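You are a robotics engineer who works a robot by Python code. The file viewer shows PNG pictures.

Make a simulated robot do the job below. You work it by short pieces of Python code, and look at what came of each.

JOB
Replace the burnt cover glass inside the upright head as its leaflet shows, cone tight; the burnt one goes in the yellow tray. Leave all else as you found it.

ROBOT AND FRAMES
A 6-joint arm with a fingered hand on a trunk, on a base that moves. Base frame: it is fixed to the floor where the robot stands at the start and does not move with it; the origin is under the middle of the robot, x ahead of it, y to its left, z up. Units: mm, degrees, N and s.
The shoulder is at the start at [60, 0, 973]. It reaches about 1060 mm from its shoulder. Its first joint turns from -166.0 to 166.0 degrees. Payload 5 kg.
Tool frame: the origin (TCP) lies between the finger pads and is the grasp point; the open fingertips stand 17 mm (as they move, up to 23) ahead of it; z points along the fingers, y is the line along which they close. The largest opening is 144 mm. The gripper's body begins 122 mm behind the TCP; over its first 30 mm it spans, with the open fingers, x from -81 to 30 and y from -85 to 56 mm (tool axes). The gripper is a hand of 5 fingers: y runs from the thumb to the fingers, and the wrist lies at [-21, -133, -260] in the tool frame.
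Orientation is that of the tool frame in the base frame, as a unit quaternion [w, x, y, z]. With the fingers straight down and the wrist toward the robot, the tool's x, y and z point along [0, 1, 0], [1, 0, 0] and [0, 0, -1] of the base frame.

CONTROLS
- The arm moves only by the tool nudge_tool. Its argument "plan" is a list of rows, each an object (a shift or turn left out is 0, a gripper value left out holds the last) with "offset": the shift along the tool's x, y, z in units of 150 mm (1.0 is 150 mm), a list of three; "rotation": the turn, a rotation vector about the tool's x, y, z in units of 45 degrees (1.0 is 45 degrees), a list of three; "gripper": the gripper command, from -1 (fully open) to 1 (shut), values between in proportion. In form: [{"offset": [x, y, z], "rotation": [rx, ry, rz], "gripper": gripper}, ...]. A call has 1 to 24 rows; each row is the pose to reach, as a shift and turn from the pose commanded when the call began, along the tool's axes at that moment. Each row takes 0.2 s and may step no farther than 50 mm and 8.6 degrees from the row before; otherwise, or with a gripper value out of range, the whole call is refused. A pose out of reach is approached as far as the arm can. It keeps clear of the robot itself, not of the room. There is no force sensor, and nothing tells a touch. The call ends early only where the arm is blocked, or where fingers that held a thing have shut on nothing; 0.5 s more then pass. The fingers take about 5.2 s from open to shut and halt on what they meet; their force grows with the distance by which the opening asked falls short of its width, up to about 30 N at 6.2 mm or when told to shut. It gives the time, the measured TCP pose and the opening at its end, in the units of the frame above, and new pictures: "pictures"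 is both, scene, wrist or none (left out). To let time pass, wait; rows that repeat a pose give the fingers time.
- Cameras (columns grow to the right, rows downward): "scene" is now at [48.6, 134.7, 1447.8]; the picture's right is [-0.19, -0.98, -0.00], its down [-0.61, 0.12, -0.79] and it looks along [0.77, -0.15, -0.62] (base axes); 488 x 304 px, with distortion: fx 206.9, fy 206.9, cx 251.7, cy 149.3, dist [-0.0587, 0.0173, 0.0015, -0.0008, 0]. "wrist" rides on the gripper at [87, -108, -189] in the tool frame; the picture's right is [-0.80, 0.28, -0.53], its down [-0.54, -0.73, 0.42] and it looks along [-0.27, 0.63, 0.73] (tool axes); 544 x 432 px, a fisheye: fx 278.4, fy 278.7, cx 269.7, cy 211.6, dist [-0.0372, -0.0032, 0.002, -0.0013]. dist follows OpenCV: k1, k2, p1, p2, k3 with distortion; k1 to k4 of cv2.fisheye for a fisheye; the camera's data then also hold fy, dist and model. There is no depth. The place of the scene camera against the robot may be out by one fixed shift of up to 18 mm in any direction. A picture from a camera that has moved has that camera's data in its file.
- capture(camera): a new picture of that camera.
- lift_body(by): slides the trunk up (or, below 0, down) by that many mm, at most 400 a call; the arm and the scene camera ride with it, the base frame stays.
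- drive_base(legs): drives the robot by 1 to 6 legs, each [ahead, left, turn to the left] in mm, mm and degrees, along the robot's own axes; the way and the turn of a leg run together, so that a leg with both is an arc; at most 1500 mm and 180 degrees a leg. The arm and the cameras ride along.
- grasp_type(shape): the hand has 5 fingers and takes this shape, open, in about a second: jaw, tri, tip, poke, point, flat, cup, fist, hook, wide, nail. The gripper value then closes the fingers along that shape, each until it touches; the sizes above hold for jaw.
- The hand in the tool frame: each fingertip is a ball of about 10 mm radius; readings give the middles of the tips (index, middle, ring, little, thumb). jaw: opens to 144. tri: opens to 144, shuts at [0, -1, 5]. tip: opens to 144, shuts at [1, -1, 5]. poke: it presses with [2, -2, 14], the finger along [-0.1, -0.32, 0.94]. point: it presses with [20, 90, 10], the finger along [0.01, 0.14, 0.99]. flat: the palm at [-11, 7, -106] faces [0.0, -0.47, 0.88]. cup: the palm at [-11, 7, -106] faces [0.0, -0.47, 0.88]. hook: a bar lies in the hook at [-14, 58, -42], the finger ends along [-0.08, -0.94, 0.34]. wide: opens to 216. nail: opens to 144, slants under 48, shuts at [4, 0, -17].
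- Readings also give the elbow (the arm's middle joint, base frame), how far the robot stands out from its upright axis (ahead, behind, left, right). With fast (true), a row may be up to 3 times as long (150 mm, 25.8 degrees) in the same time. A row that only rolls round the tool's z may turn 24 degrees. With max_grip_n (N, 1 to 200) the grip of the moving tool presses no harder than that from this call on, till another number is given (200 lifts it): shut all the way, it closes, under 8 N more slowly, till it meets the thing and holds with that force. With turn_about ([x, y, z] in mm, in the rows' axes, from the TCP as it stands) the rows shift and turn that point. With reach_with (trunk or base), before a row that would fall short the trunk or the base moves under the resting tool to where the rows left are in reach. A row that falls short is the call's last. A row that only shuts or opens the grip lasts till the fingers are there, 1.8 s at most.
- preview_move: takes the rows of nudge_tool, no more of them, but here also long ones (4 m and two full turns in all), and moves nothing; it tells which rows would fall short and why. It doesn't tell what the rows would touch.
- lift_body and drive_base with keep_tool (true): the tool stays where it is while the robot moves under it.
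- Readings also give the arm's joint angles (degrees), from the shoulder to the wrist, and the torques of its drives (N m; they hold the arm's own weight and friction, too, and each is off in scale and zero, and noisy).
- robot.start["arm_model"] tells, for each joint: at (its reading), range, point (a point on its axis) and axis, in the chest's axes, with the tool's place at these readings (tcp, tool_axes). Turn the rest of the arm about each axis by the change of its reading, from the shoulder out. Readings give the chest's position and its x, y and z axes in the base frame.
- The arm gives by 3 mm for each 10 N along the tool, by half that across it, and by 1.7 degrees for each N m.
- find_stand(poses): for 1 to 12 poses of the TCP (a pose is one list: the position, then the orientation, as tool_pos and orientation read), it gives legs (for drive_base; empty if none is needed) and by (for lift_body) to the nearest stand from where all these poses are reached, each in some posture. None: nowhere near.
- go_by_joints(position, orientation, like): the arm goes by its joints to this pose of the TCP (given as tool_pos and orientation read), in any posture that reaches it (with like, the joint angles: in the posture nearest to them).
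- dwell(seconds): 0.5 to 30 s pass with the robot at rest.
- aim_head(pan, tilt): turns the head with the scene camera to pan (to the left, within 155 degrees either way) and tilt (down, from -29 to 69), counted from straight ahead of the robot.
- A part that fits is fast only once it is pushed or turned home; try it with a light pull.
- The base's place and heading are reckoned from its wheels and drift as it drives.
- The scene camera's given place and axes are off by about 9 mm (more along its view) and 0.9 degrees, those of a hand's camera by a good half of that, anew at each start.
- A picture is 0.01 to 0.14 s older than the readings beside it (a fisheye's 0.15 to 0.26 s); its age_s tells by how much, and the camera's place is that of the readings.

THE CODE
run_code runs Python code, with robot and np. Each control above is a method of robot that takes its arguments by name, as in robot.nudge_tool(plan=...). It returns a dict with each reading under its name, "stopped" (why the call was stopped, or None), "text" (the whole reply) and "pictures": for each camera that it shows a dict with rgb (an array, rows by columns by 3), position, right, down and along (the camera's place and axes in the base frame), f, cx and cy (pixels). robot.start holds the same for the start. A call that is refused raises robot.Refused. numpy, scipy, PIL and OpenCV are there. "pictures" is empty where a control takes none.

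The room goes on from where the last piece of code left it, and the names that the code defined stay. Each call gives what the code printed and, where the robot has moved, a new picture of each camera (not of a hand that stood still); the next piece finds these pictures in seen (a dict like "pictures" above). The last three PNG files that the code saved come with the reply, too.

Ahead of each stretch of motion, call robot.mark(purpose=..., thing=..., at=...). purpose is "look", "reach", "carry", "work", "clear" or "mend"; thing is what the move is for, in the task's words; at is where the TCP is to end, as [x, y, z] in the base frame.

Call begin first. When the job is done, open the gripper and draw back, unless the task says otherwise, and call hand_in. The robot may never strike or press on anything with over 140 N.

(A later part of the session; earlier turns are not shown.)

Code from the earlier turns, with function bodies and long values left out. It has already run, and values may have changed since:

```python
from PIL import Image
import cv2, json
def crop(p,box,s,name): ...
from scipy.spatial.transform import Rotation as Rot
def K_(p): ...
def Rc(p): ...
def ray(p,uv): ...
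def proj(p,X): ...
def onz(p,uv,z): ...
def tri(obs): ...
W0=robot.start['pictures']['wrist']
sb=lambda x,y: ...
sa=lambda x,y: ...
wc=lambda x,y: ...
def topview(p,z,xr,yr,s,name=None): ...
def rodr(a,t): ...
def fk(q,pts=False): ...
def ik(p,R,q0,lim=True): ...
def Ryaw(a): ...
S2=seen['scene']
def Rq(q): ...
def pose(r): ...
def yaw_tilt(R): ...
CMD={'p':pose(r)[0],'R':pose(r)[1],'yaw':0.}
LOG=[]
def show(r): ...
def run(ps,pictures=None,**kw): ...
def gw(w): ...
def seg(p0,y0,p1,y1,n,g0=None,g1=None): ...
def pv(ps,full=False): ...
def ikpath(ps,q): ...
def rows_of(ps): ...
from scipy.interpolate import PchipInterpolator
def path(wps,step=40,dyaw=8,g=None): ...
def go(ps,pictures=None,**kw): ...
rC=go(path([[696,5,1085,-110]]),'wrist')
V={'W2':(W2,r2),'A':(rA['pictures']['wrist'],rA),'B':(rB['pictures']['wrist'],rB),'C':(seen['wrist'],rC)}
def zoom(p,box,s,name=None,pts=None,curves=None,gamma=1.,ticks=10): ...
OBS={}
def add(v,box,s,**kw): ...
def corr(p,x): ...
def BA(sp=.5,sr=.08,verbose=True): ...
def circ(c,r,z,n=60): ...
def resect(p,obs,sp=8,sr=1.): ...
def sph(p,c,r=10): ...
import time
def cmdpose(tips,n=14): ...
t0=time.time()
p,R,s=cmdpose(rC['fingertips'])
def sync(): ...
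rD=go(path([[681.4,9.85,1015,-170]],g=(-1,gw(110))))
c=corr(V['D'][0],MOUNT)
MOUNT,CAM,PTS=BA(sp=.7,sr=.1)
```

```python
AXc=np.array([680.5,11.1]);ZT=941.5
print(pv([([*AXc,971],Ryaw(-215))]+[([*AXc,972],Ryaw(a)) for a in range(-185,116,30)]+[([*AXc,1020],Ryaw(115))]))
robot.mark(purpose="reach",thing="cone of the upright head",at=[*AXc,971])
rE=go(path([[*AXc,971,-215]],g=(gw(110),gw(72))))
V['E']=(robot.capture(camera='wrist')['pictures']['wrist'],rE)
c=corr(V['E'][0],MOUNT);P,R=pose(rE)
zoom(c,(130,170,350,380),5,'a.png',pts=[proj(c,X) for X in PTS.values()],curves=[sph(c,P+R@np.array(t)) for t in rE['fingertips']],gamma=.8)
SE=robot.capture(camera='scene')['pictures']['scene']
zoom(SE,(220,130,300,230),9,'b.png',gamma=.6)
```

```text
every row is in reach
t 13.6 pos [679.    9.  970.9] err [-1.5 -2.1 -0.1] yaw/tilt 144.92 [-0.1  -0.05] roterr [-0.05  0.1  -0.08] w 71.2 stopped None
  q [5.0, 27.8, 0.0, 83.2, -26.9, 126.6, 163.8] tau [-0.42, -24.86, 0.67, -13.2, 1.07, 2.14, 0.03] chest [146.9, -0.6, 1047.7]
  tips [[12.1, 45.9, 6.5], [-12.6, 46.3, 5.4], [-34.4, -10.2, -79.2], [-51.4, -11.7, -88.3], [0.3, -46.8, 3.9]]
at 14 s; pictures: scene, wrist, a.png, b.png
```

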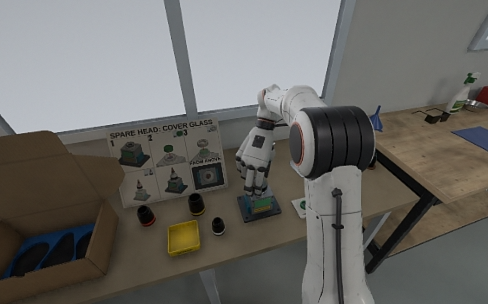

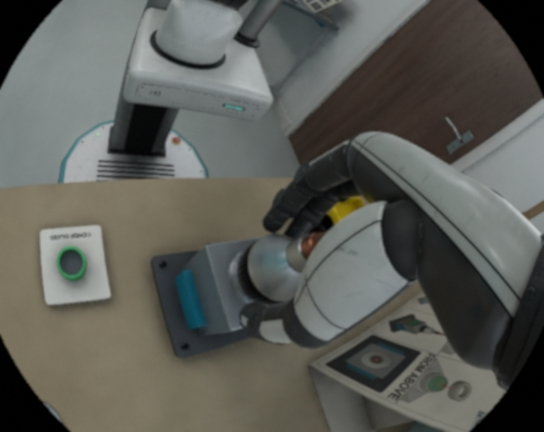

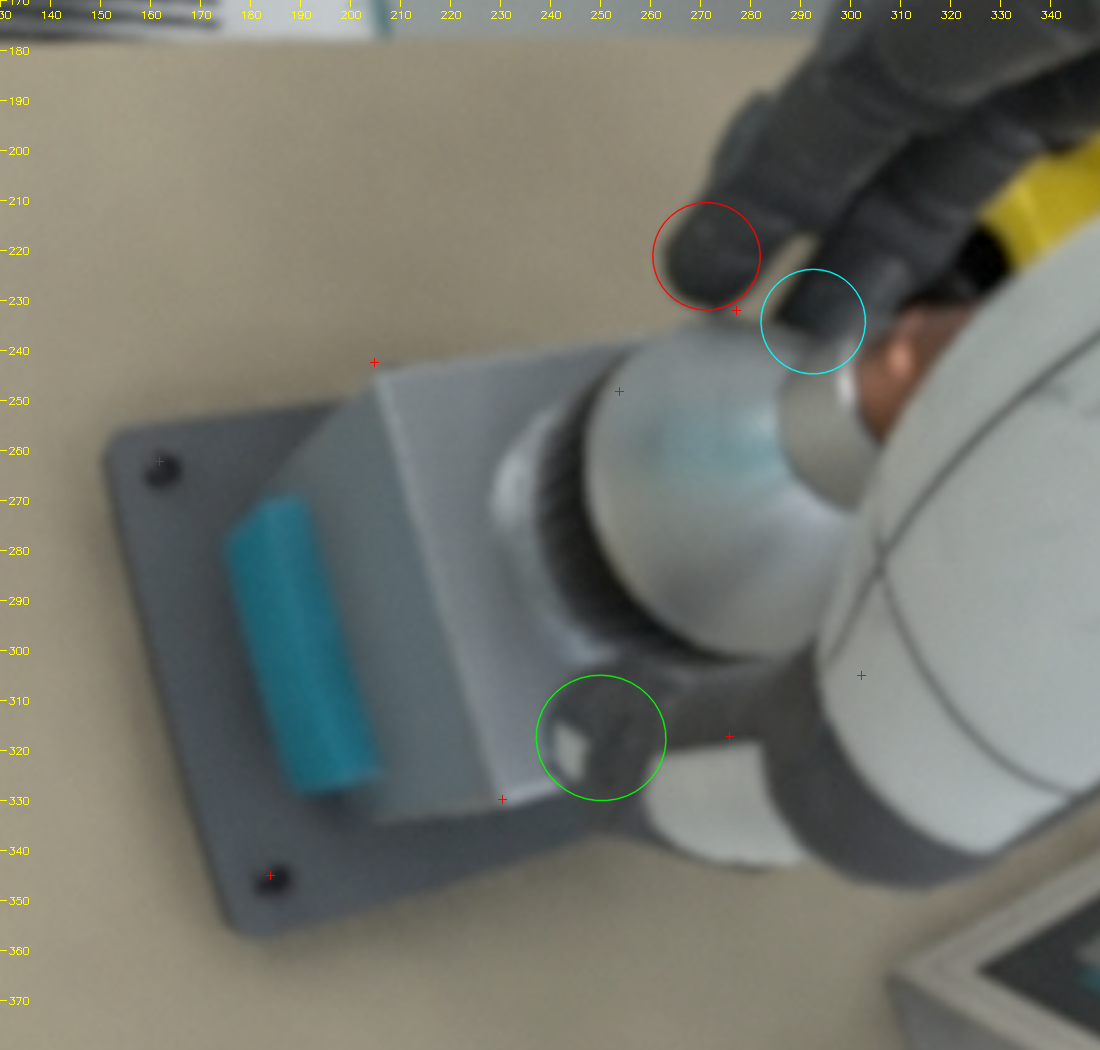

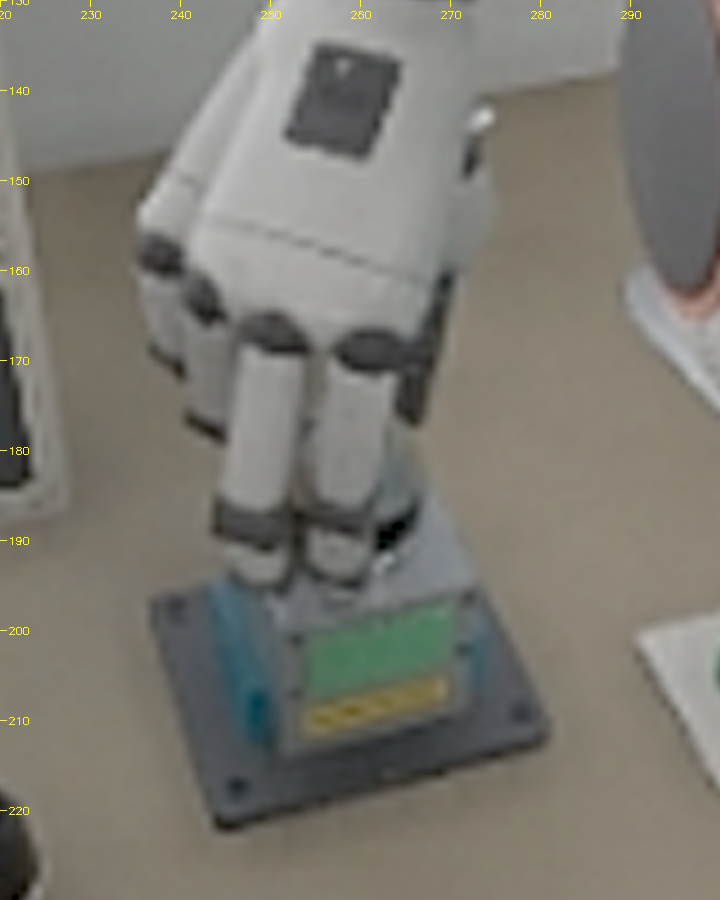

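```python
add('E',(130,170),5,hFR=(163,471),hBR=(273,881),tFR=(374,372),tBR=(501,803))
MOUNT,CAM,PTS=BA(sp=.7,sr=.1)
def axis_now(): return np.mean([PTS[n] for n in('tFL','tFR','tBL','tBR')],0)
print(axis_now())
def mountavg():
    a=[];b=[]
    for k,(p,r) in V.items():
        P,R=pose(r);a.append(R.T@(p['position']-P));b.append(R.T@Rc(p))
    return np.mean(a,0),Rot.from_matrix(np.array(b)).mean().as_matrix()
def toolcam():
    a,b=mountavg();p=dict(W0);p['position']=a;p['right'],p['down'],p['along']=b.T;return corr(p,MOUNT)
def toolpose(c):
    t=toolcam();R=Rc(c)@Rc(t).T;return c['position']-R@t['position'],R
for k in CAM:
    p,R=toolpose(CAM[k]);print(k,p,yaw_tilt(R),pose(V[k][1])[0])
def look(p,X,up,f,w,h,name,gamma=.7):
    z=np.array(X,float)-p['position'];z/=np.linalg.norm(z);x=np.cross(z,up);x/=np.linalg.norm(x);y=np.cross(z,x)
    u,v=np.meshgrid(np.arange(w)-w/2,np.arange(h)-h/2);D=z*f+u[...,None]*x+v[...,None]*y
    uv=proj(p,p['position']+D.reshape(-1,3)).reshape(h,w,2).astype(np.float32)
    im=cv2.remap(p['rgb'],uv[...,0],uv[...,1],cv2.INTER_CUBIC);im=(255*(im/255.)**gamma).astype(np.uint8)
    if name:Image.fromarray(im).save(name)
    return im
def planeview(p,O,U,Vv,w,h,s,name,gamma=.7):
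    u,v=np.meshgrid(np.arange(int(w*s))/s,np.arange(int(h*s))/s);X=O+u[...,None]*U+v[...,None]*Vv
    uv=proj(p,X.reshape(-1,3)).reshape(*u.shape,2).astype(np.float32)
    im=cv2.remap(p['rgb'],uv[...,0],uv[...,1],cv2.INTER_CUBIC);im=(255*(im/255.)**gamma).astype(np.uint8);Image.fromarray(im).save(name)
LU=np.array([.1,-.995,0]);LV=-np.array([.995*.26,.1*.26,.966]);LO=np.array([802,125,850.])-430*LU-310*LV
planeview(CAM['E'],LO,LU,LV,450,330,2.5,'a.png')
```

```text
cost 28.767161234672095 mount [ 1.71  1.75  0.09  0.17 -0.72  0.02] +- [2.09 1.76 2.73 0.17 0.16 0.18]
A [ 0.02 -0.06 -0.56  0.02 -0.02  0.01]
B [ 0.1  -0.13  0.74  0.05  0.04  0.07]
C [-0.25  0.3   0.37 -0.03 -0.08 -0.15]
D [-0.06  0.56 -0.11 -0.1   0.02  0.  ]
E [ 0.26 -0.6  -0.39  0.06 -0.01  0.04]
hFL [627.11  69.22 856.07] [0.93 1.07 4.23] {'A': [-0.1, -0.2], 'B': [0.2, -0.0]}
hFR [640.35 -55.64 856.19] [0.65 0.61 4.22] {'A': [0.3, 0.1], 'B': [-0.1, 0.0], 'D': [0.1, 0.6], 'E': [-0.2, -0.3]}
hBR [735.04 -45.9  856.17] [0.64 0.63 4.23] {'A': [0.3, 0.0], 'B': [0.1, -0.2], 'C': [-0.0, 0.6], 'D': [0.0, 0.0], 'E': [-0.1, -0.1]}
tip [ 680.92   10.94 1061.22] [0.62 0.68 3.78] {'A': [-0.1, -0.1], 'B': [0.0, 0.1], 'C': [-0.1, -0.1]}
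tFL [636.75  48.06 939.97] [0.83 0.94 3.97] {'A': [-0.6, -0.4], 'B': [0.4, -0.2]}
tFR [646.08 -33.62 940.28] [0.6  0.57 3.97] {'A': [-0.1, 0.6], 'B': [-0.3, 0.0], 'C': [0.1, -0.3], 'D': [-0.3, 0.3], 'E': [0.1, -0.2]}
tBR [724.54 -25.1  940.05] [0.6  0.61 3.97] {'A': [-0.1, -0.1], 'B': [0.2, 0.2], 'C': [-0.0, 0.3], 'D': [-0.1, -0.3], 'E': [0.2, 0.3]}
pBL [ 674.24 -118.61  850.53] [0.65 0.65 4.24] {'A': [0.3, 0.1], 'B': [-0.1, -0.1], 'C': [0.4, -0.4], 'D': [0.3, 0.4]}
pBR [ 682.25 -197.1   850.61] [0.81 0.88 4.24] {'A': [-0.4, -0.0], 'B': [-0.1, 0.3], 'C': [-0.5, 0.2], 'D': [-0.5, -0.6]}
pFR [ 597.33 -206.75  850.56] [0.92 0.94 4.23] {'A': [0.1, 0.0], 'C': [-0.2, -0.1], 'D': [0.2, -0.0]}
pFL [ 589.54 -127.18  850.55] [0.81 0.75 4.23] {'A': [0.2, -0.0], 'C': [-0.1, 0.1], 'D': [0.2, -0.1]}
hBL [722.15  78.75 856.05] [0.89 1.06 4.23] {'B': [-0.1, -0.3], 'C': [0.1, -0.1], 'D': [0.2, -0.1]}
tBL [716.02  56.72 940.03] [0.79 0.87 3.98] {'B': [-0.1, -0.2], 'C': [0.2, -0.0]}
[680.85  11.51 940.08]
A [ 531.84 -233.22 1131.27] (np.float64(-10.7), array([0.11, 0.17])) [ 531.8 -232.4 1132.2]
B [ 694.77 -107.84 1096.09] (np.float64(-54.9), array([0.32, 0.16])) [ 696.1 -108.  1097.1]
C [ 698.4     3.31 1086.23] (np.float64(-109.97), array([0.32, 0.02])) [ 697.7    4.6 1085.3]
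D [ 680.43    7.78 1014.65] (np.float64(-170.28), array([-0.15, -0.12])) [ 681.8    8.8 1014.1]
E [679.92   8.61 971.6 ] (np.float64(144.92), array([-0.02, -0.06])) [679.    9.  970.9]
at 14 s; pictures: a.png
```

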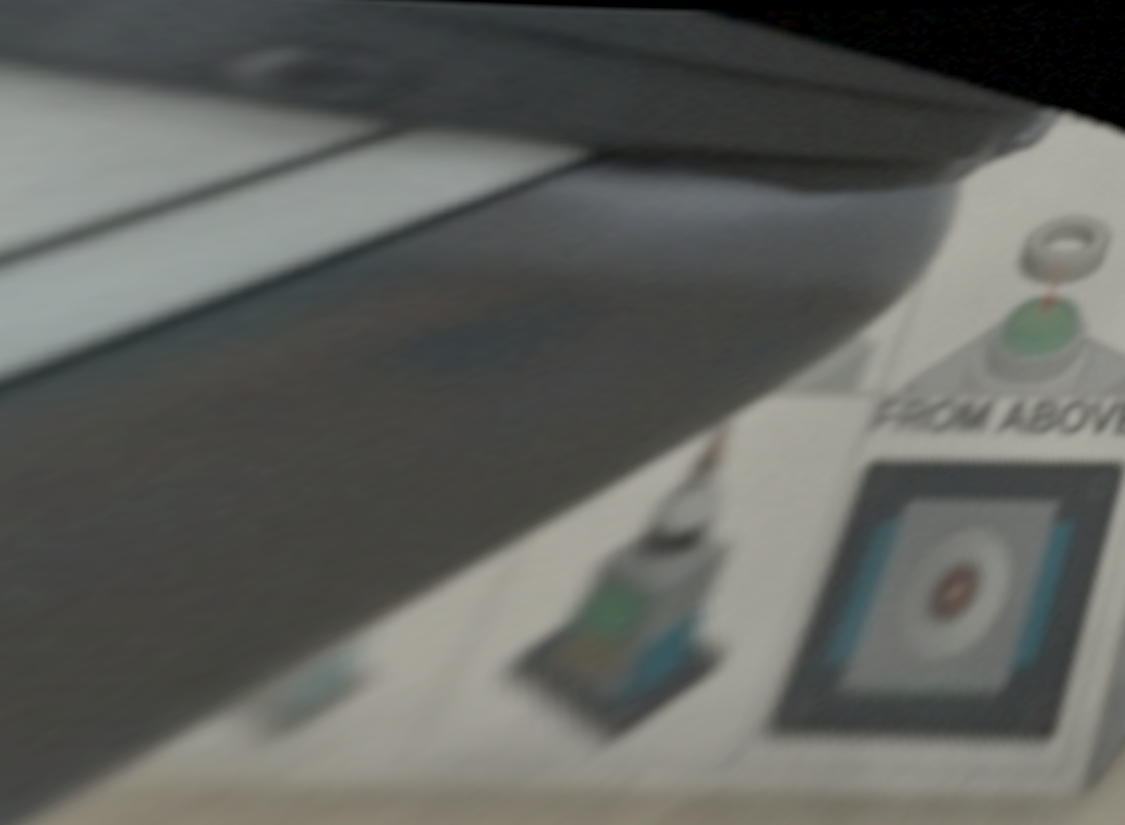

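```python
AXc=np.array([680.9,11.4]);ZT=940.1;AXcmd=np.array([681.3,13.2])
robot.mark(purpose="reach",thing="cone of the upright head",at=[*AXcmd,970.5])
p=np.array([*AXcmd,970.5])
rF=go([(p,Ryaw(-215),gw(66),-215),(p,Ryaw(-215),1,-215)])
V['F']=(robot.capture(camera='wrist')['pictures']['wrist'],rF)
c=corr(V['F'][0],MOUNT);P,R=pose(rF)
a=zoom(c,(215,205,315,335),7,curves=[sph(c,P+R@np.array(t)) for t in rF['fingertips']]+[proj(c,circ(AXc,27.5,ZT+h)) for h in(18,33)],gamma=.6)
b=zoom(c,(215,205,315,335),7,gamma=.6)
Image.fromarray(np.hstack([a,b])).save('a.png')
```

```text
t 15.5 pos [680.9  12.2 969.7] err [-0.4 -1.  -0.8] yaw/tilt 144.92 [-0.2  -0.11] roterr [-0.11  0.2  -0.08] w 46.8 stopped None
  q [4.7, 28.2, 0.0, 82.8, -26.9, 126.8, 164.2] tau [0.47, -26.61, 0.62, -13.47, 0.71, 1.53, -0.01] chest [146.9, -0.4, 1047.7]
  tips [[13.3, 32.0, 5.7], [-12.1, 32.9, 5.0], [-35.0, -10.2, -85.6], [-51.1, -10.2, -94.9], [0.2, -35.4, 3.6]]
at 15 s; pictures: scene, wrist, a.png
```

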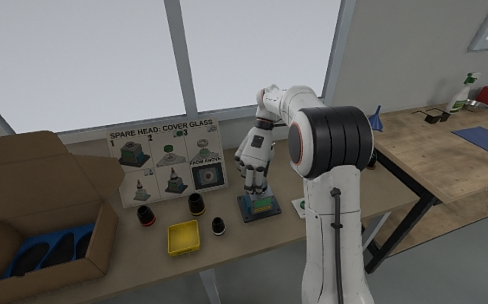

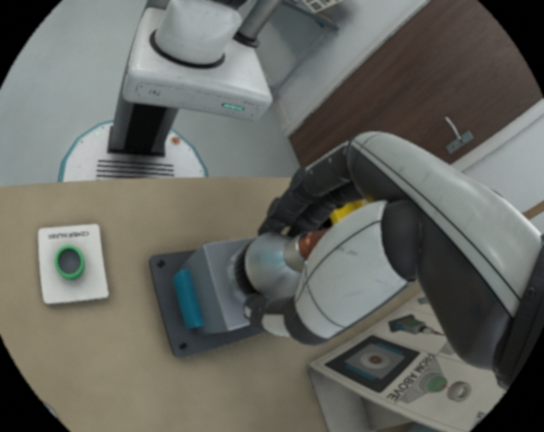

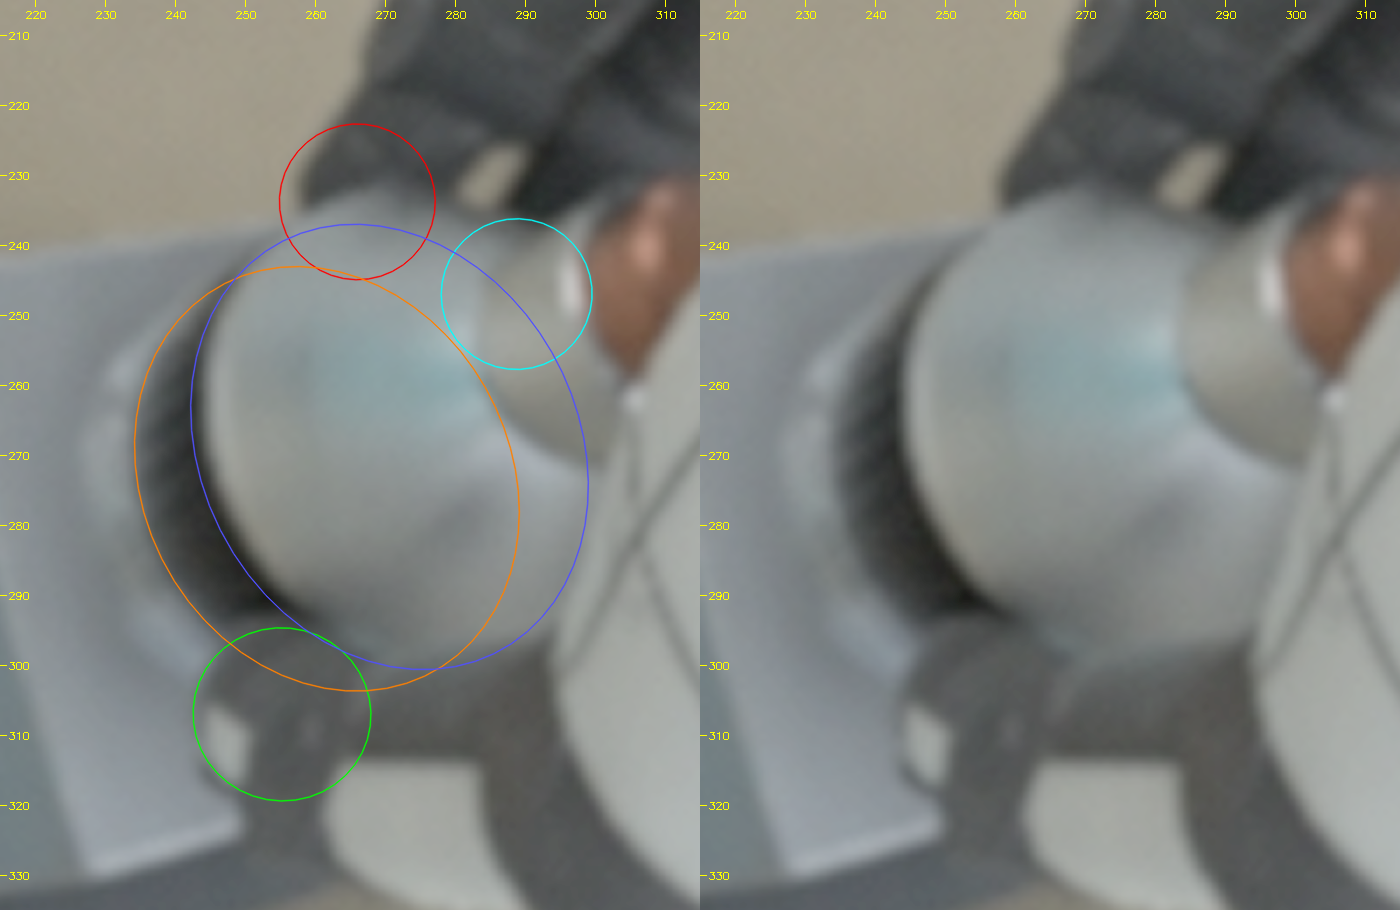

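```python
robot.mark(purpose="work",thing="cone (unscrew it)",at=[*AXcmd,973])
rG=go(path([[*AXcmd,971.3,-120]],dyaw=8.4))
def snap(k,r):
    V[k]=(robot.capture(camera='wrist')['pictures']['wrist'],r);return corr(V[k][0],MOUNT)
c=snap('G',rG)
zoom(c,(130,170,350,390),5,'a.png',pts=[proj(c,X) for X in PTS.values()],gamma=.7)
```

```text
t 18.3 pos [681.9  12.  971.1] err [ 0.6 -1.2 -0.2] yaw/tilt -120.02 [-0.22  0.06] roterr [ 0.06  0.22 -0.02] w 44.4 stopped None
  q [-14.4, 19.2, 0.0, 95.7, -62.6, 113.5, 102.2] tau [-1.01, -23.15, 0.69, -13.28, -1.63, 0.59, -0.02] chest [146.7, -0.2, 1047.7]
  tips [[13.3, 32.0, 5.7], [-13.0, 31.6, 4.8], [-34.1, -6.7, -92.8], [-52.9, -7.7, -100.2], [0.4, -37.3, 3.9]]
at 18 s; pictures: scene, wrist, a.png
```

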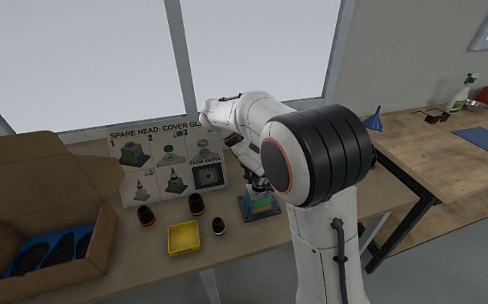

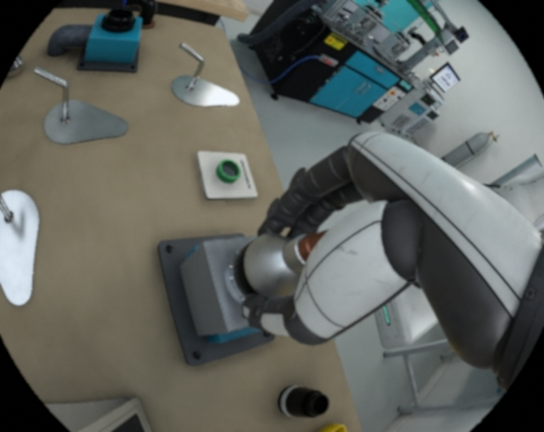

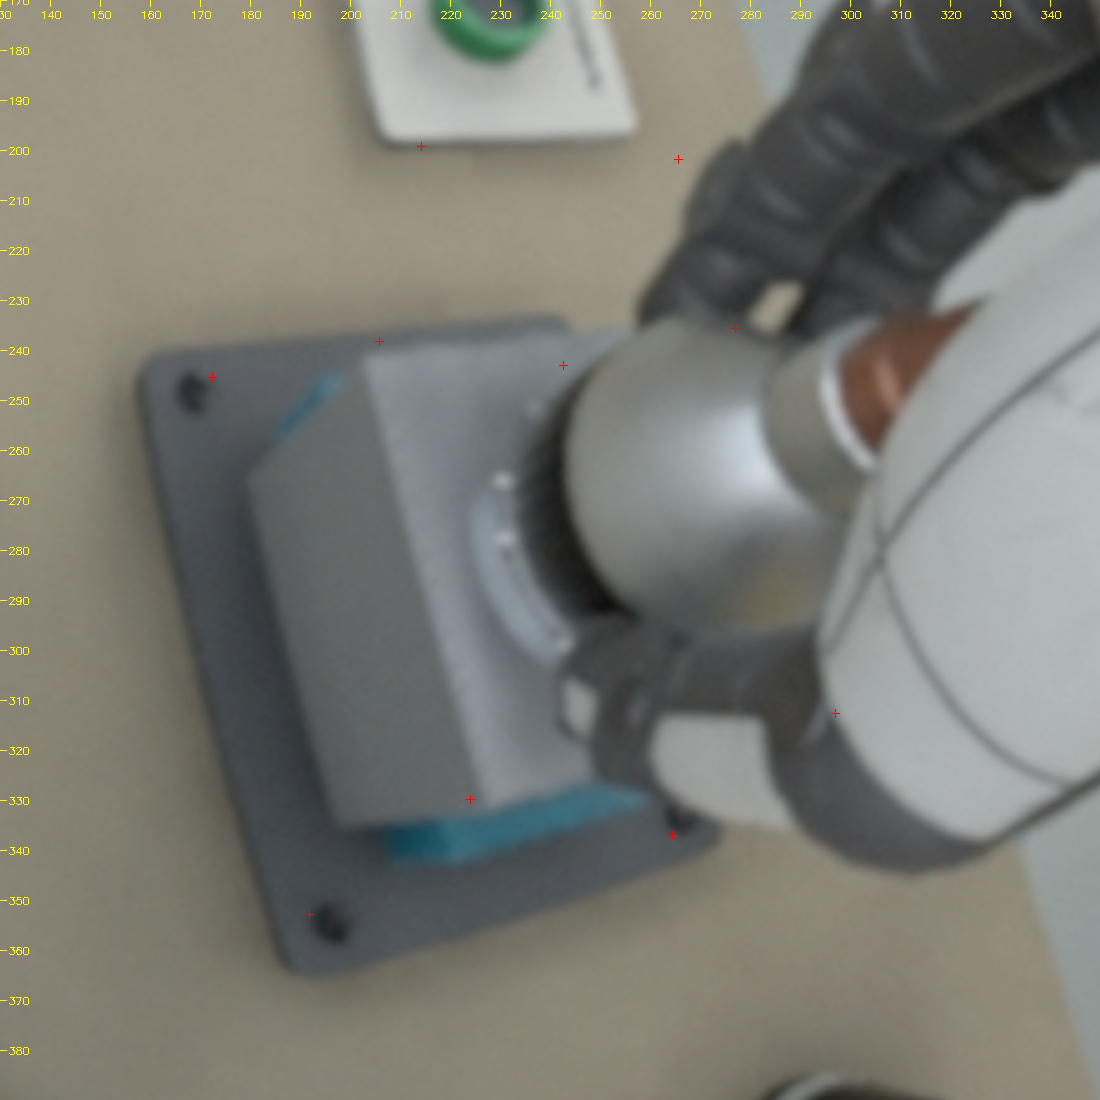

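```python
r=robot.dwell(seconds=.5);show(r)
c=snap('G',r)
zoom(c,(130,170,350,390),5,'a.png',pts=[proj(c,X) for X in PTS.values()],gamma=.7)
```

```text
t 18.8 pos [682.1  12.  970.9] err [ 0.8 -1.2 -0.4] yaw/tilt -120.27 [-0.25 -0.05] roterr [-0.05  0.25 -0.27] w 44.6 stopped None
  q [-14.5, 19.2, 0.0, 95.7, -62.6, 113.6, 102.4] tau [-0.64, -22.64, 0.57, -13.48, -1.64, 0.81, -0.06] chest [146.9, -0.3, 1047.7]
  tips [[13.3, 32.0, 5.7], [-13.0, 31.6, 4.8], [-34.1, -6.7, -92.8], [-52.9, -7.7, -100.2], [0.4, -37.3, 3.9]]
at 19 s; pictures: scene, wrist, a.png
```

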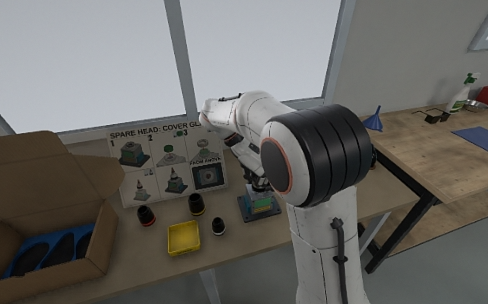

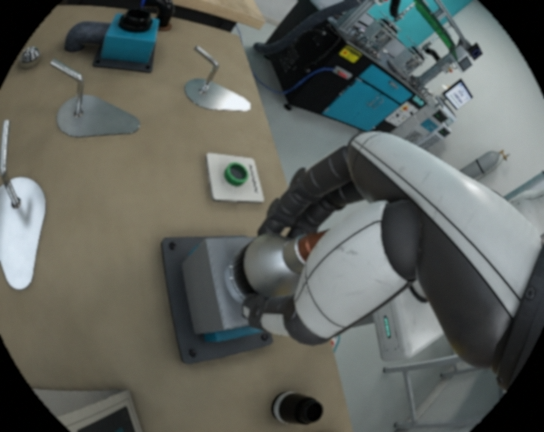

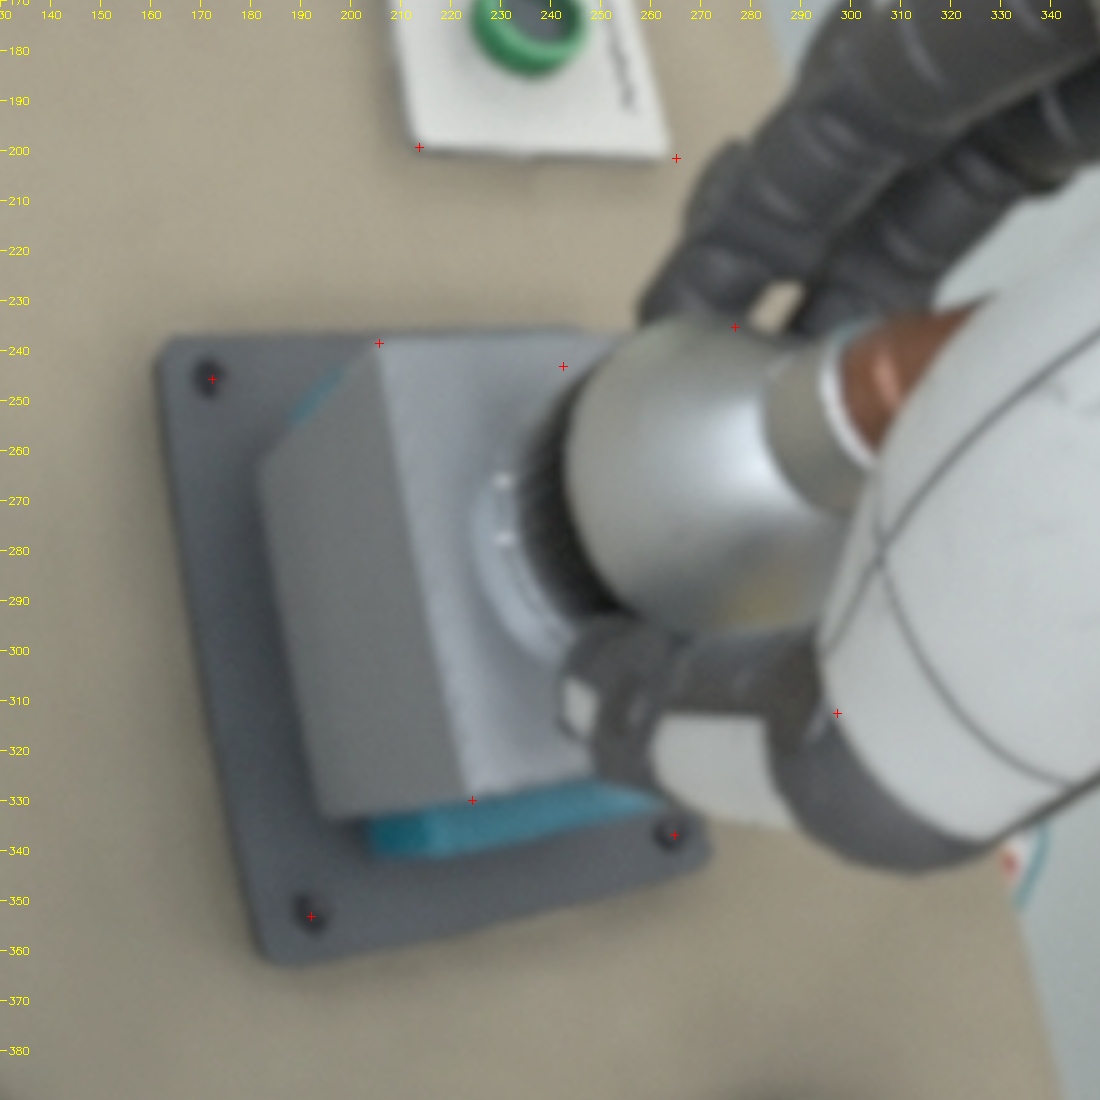

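```python
add('G',(130,170),5,hBR=(208,378),hBL=(310,915),hFL=(672,833),tBR=(376,341),tBL=(469,799),pBL=(415,150),pFL=(673,157))
def path(wps,step=40,dyaw=8.4,g=None,ease=True,gfrac=1.):
    P=np.array([np.r_[CMD['p'],CMD['yaw']]]+[list(w) for w in wps],float)
    cost=lambda D:np.maximum(np.linalg.norm(D[:,:3],axis=1)/step,np.abs(D[:,3])/dyaw)
    s=np.r_[0,np.cumsum(cost(np.diff(P,axis=0))+1e-9)]
    f=PchipInterpolator(s,P);u=np.linspace(0,s[-1],500);F=f(u)
    c=np.r_[0,np.cumsum(cost(np.diff(F,axis=0)))]
    tail=[.5,.1] if ease else []
    n=max(1,int(np.ceil(c[-1]-sum(tail)-1e-6)));w=np.cumsum([1]*n+tail);w=w/w[-1]
    Q=f(np.interp(w*c[-1],c,u));Q[-1]=P[-1]
    return [(q[:3],Ryaw(q[3]),None if g is None else g[0]+(g[1]-g[0])*min(1,w[i]/gfrac),q[3]) for i,q in enumerate(Q)]
robot.mark(purpose="work",thing="cone (unscrew it)",at=[*AXcmd,974])
rH=go(path([[*AXcmd,973,60]]))
c=snap('H',rH)
zoom(c,(130,170,350,390),5,'a.png',pts=[proj(c,X) for X in PTS.values()],gamma=.7)
LO=np.array([802,125,850.])-430*LU-310*LV
planeview(c,LO,LU,LV,470,330,2.7,'b.png')
```

```text
t 23.7 pos [681.8  14.4 972.7] err [ 0.5  1.2 -0.3] yaw/tilt 59.98 [0.28 0.16] roterr [ 0.16 -0.28 -0.02] w 44.1 stopped None
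  q [15.2, 3.8, 0.0, 115.4, 24.8, 68.2, -116.8] tau [0.5, -19.33, 0.63, -16.42, 2.07, 1.13, -0.02] chest [146.7, -0.6, 1047.7]
  tips [[13.3, 32.0, 5.7], [-11.6, 32.6, 6.4], [-34.1, -6.7, -92.8], [-52.9, -7.7, -100.2], [0.3, -35.9, 4.0]]
at 24 s; pictures: scene, wrist, a.png, b.png
```

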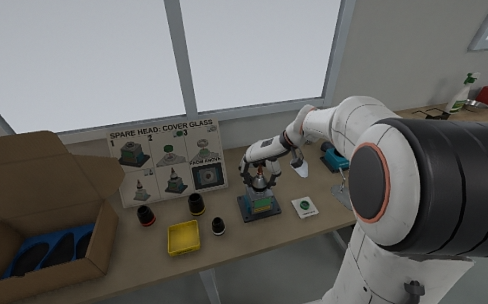

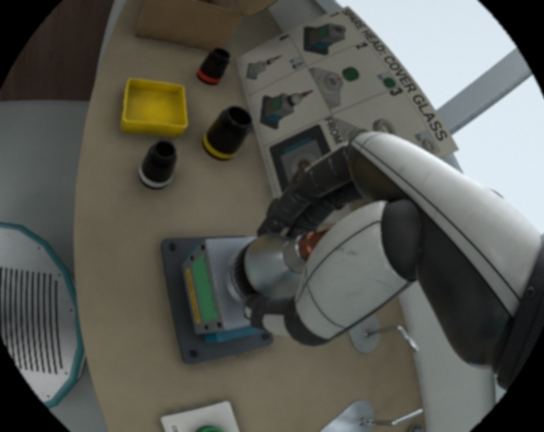

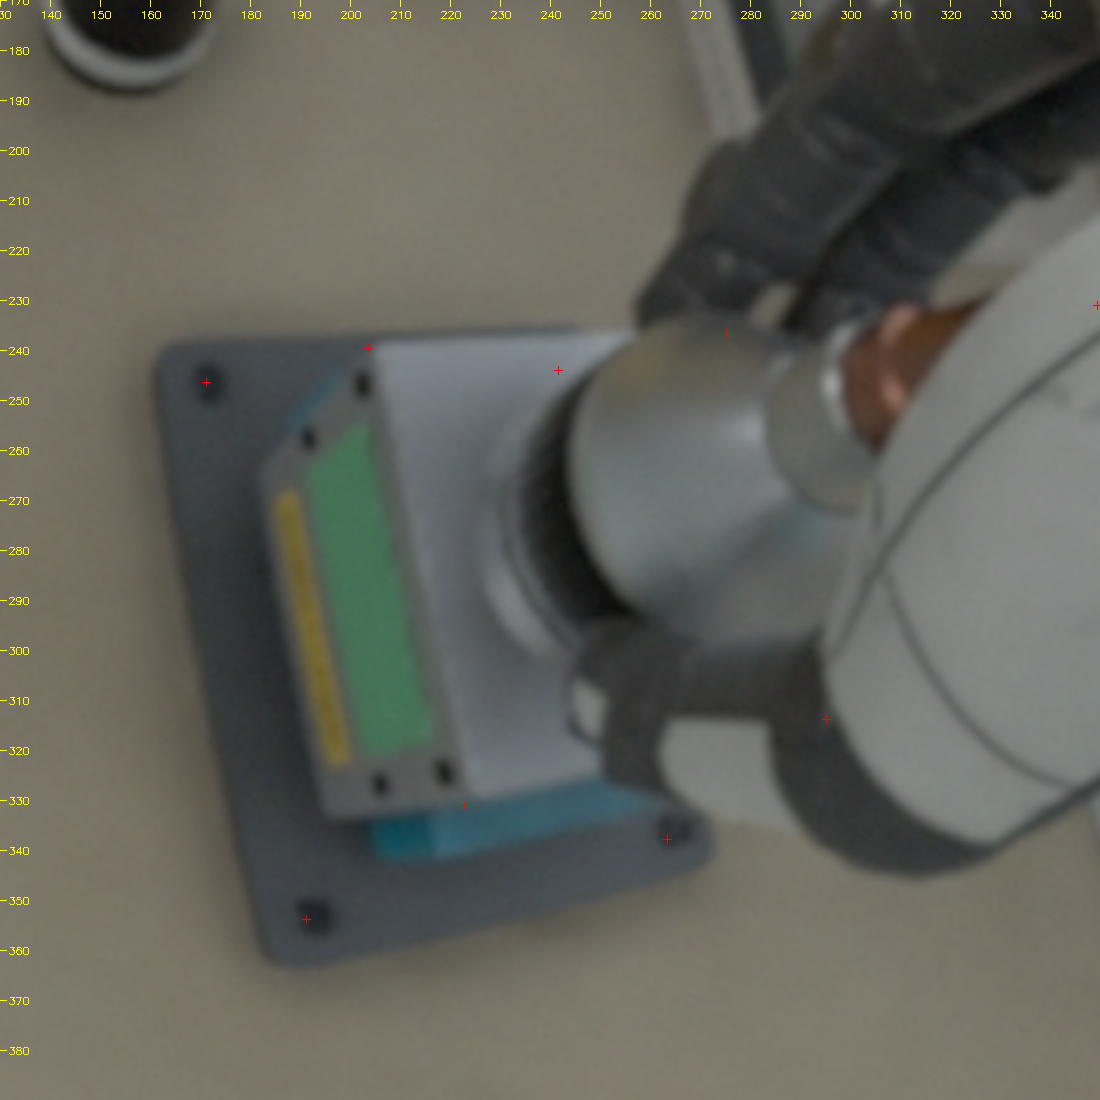

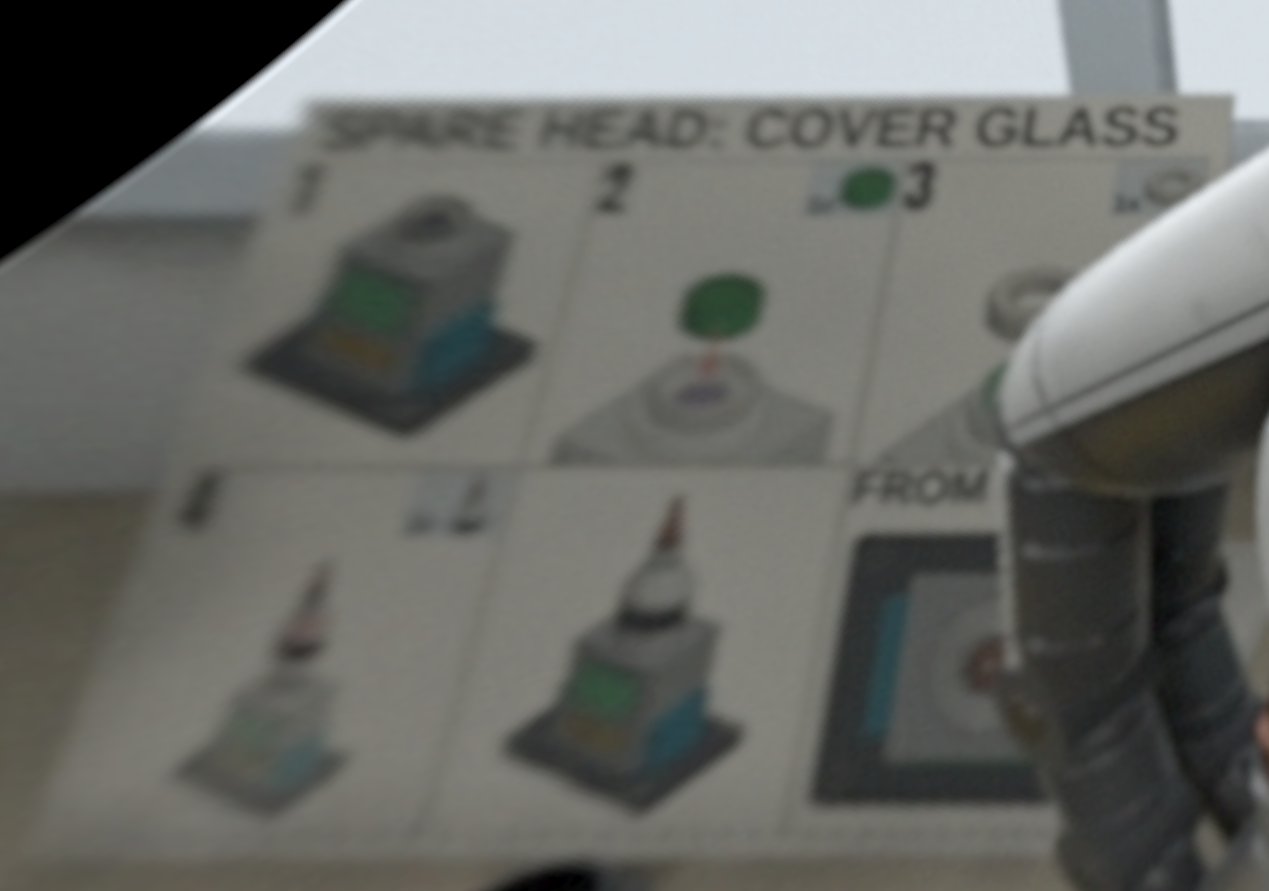

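```python
add('H',(130,170),5,hFL=(208,383),hFR=(315,917),hBR=(674,829),tFL=(375,343),tFR=(469,798))
robot.mark(purpose="work",thing="cone (unscrew it)",at=[*AXcmd,979])
ps=path([[681.1,12.2,974,115]],ease=False)
ps+=[(np.array([681.1,12.2,z]),Ryaw(115),None,115) for z in(977,979,979.3)]
rI=go(ps)
c=snap('I',rI)
zoom(c,(130,170,350,390),5,'a.png',pts=[proj(c,X) for X in PTS.values()],curves=[proj(c,circ(AXc,27.5,ZT+h)) for h in(18,)],gamma=.7)
SI=robot.capture(camera='scene')['pictures']['scene']
Image.fromarray(np.hstack([zoom(S,(225,150,295,230),9,gamma=.6) for S in(S2,SI)])).save('b.png')
```

```text
t 25.9 pos [680.4  11.4 972.3] err [-0.7 -0.8 -7. ] yaw/tilt 114.96 [-0.25  0.06] roterr [ 0.06  0.25 -0.04] w 43.3 stopped None
  q [10.5, 21.7, 0.0, 91.8, -5.9, 109.7, -167.0] tau [0.66, -30.48, 0.55, -17.94, 1.82, 3.62, 0.33] chest [147.4, 0.6, 1048.2]
  tips [[13.3, 32.0, 5.7], [-11.6, 32.6, 6.4], [-34.1, -6.7, -92.8], [-52.9, -7.7, -100.2], [0.3, -35.9, 4.0]]
at 26 s; pictures: scene, wrist, a.png, b.png
```

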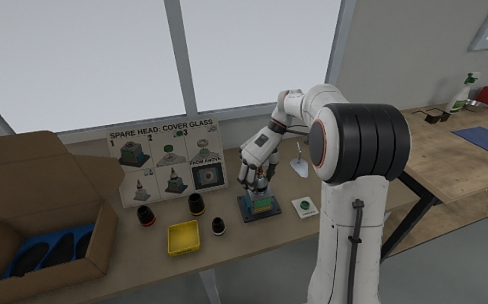

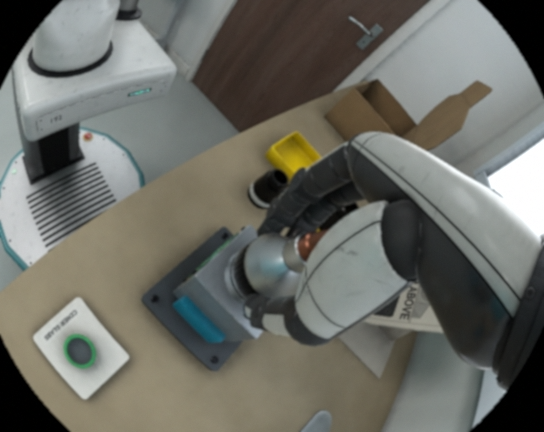

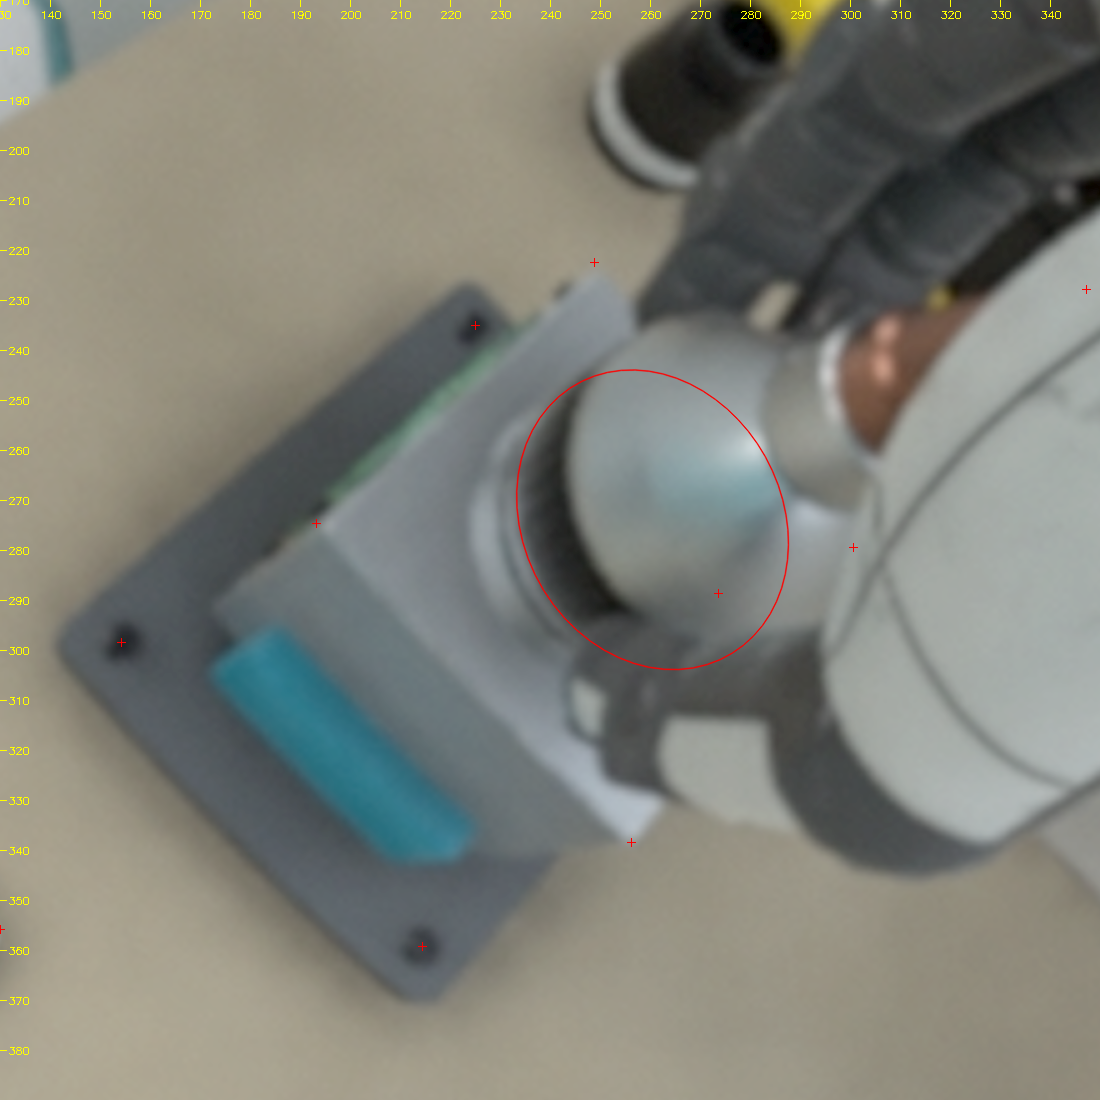

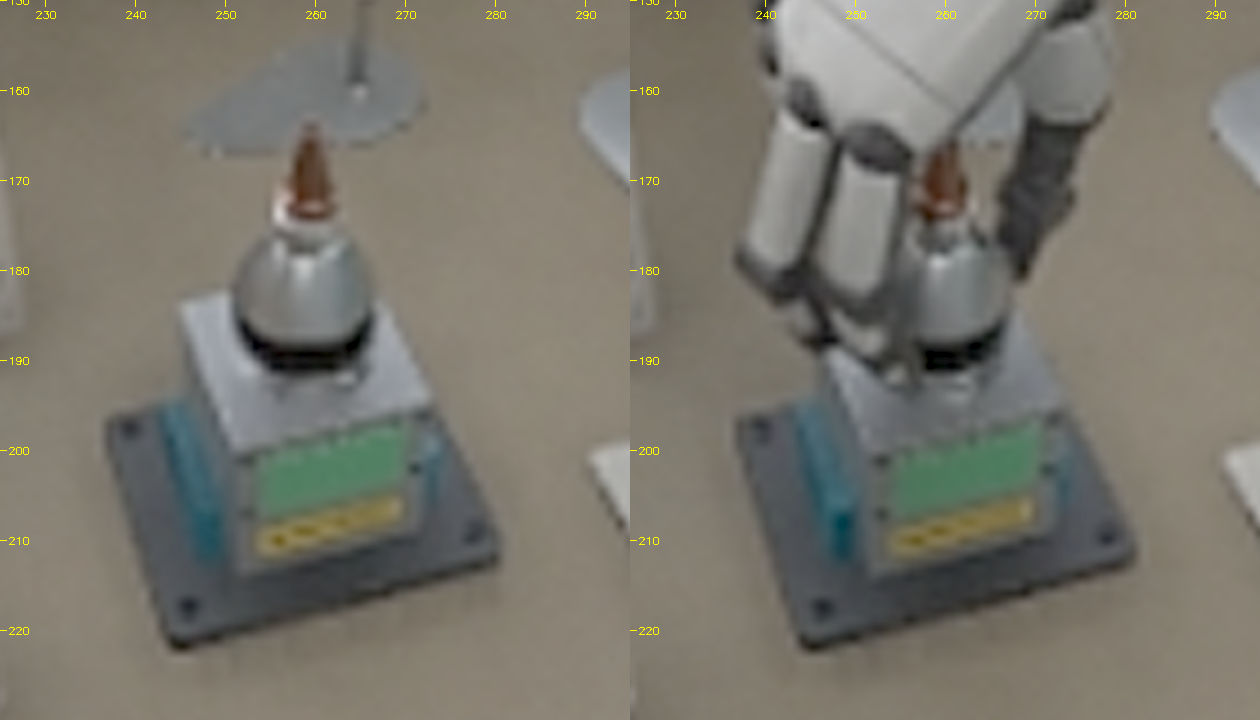

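```python
add('I',(130,170),5,hFL=(471,330),hFR=(124,643),hBR=(422,947),tFR=(322,526),tFL=(596,267),tBR=(633,844))
robot.mark(purpose="reach",thing="cone (new grip to unscrew further)",at=[681.1,12.4,972])
p=np.array([681.1,12.4,972.5])
ps=[(p,Ryaw(115),None,115),(p,Ryaw(115),gw(72),115)]+[(p,Ryaw(a),None,a) for a in np.linspace(115,-110,14)[1:]]+[(p,Ryaw(-110),1,-110)]
rJ=go(ps)
c=snap('J',rJ)
zoom(c,(130,170,350,390),5,'a.png',pts=[proj(c,X) for X in PTS.values()],curves=[proj(c,circ(AXc,27.5,ZT+h)) for h in(18,)],gamma=.7)
```

```text
t 32.8 pos [680.3  11.1 972.2] err [-0.8 -1.3 -0.3] yaw/tilt -110.04 [-0.17 -0.32] roterr [-0.32  0.17 -0.04] w 46.2 stopped None
  q [-16.0, 16.0, 0.0, 100.0, -63.5, 107.3, 99.2] tau [-0.26, -21.6, 0.48, -12.43, -1.46, 0.53, -0.06] chest [146.7, 0.9, 1047.8]
  tips [[13.3, 32.0, 5.7], [-13.4, 32.2, 4.1], [-34.6, -9.6, -85.3], [-51.9, -10.5, -93.5], [-0.3, -37.2, 4.3]]
at 33 s; pictures: scene, wrist, a.png
```

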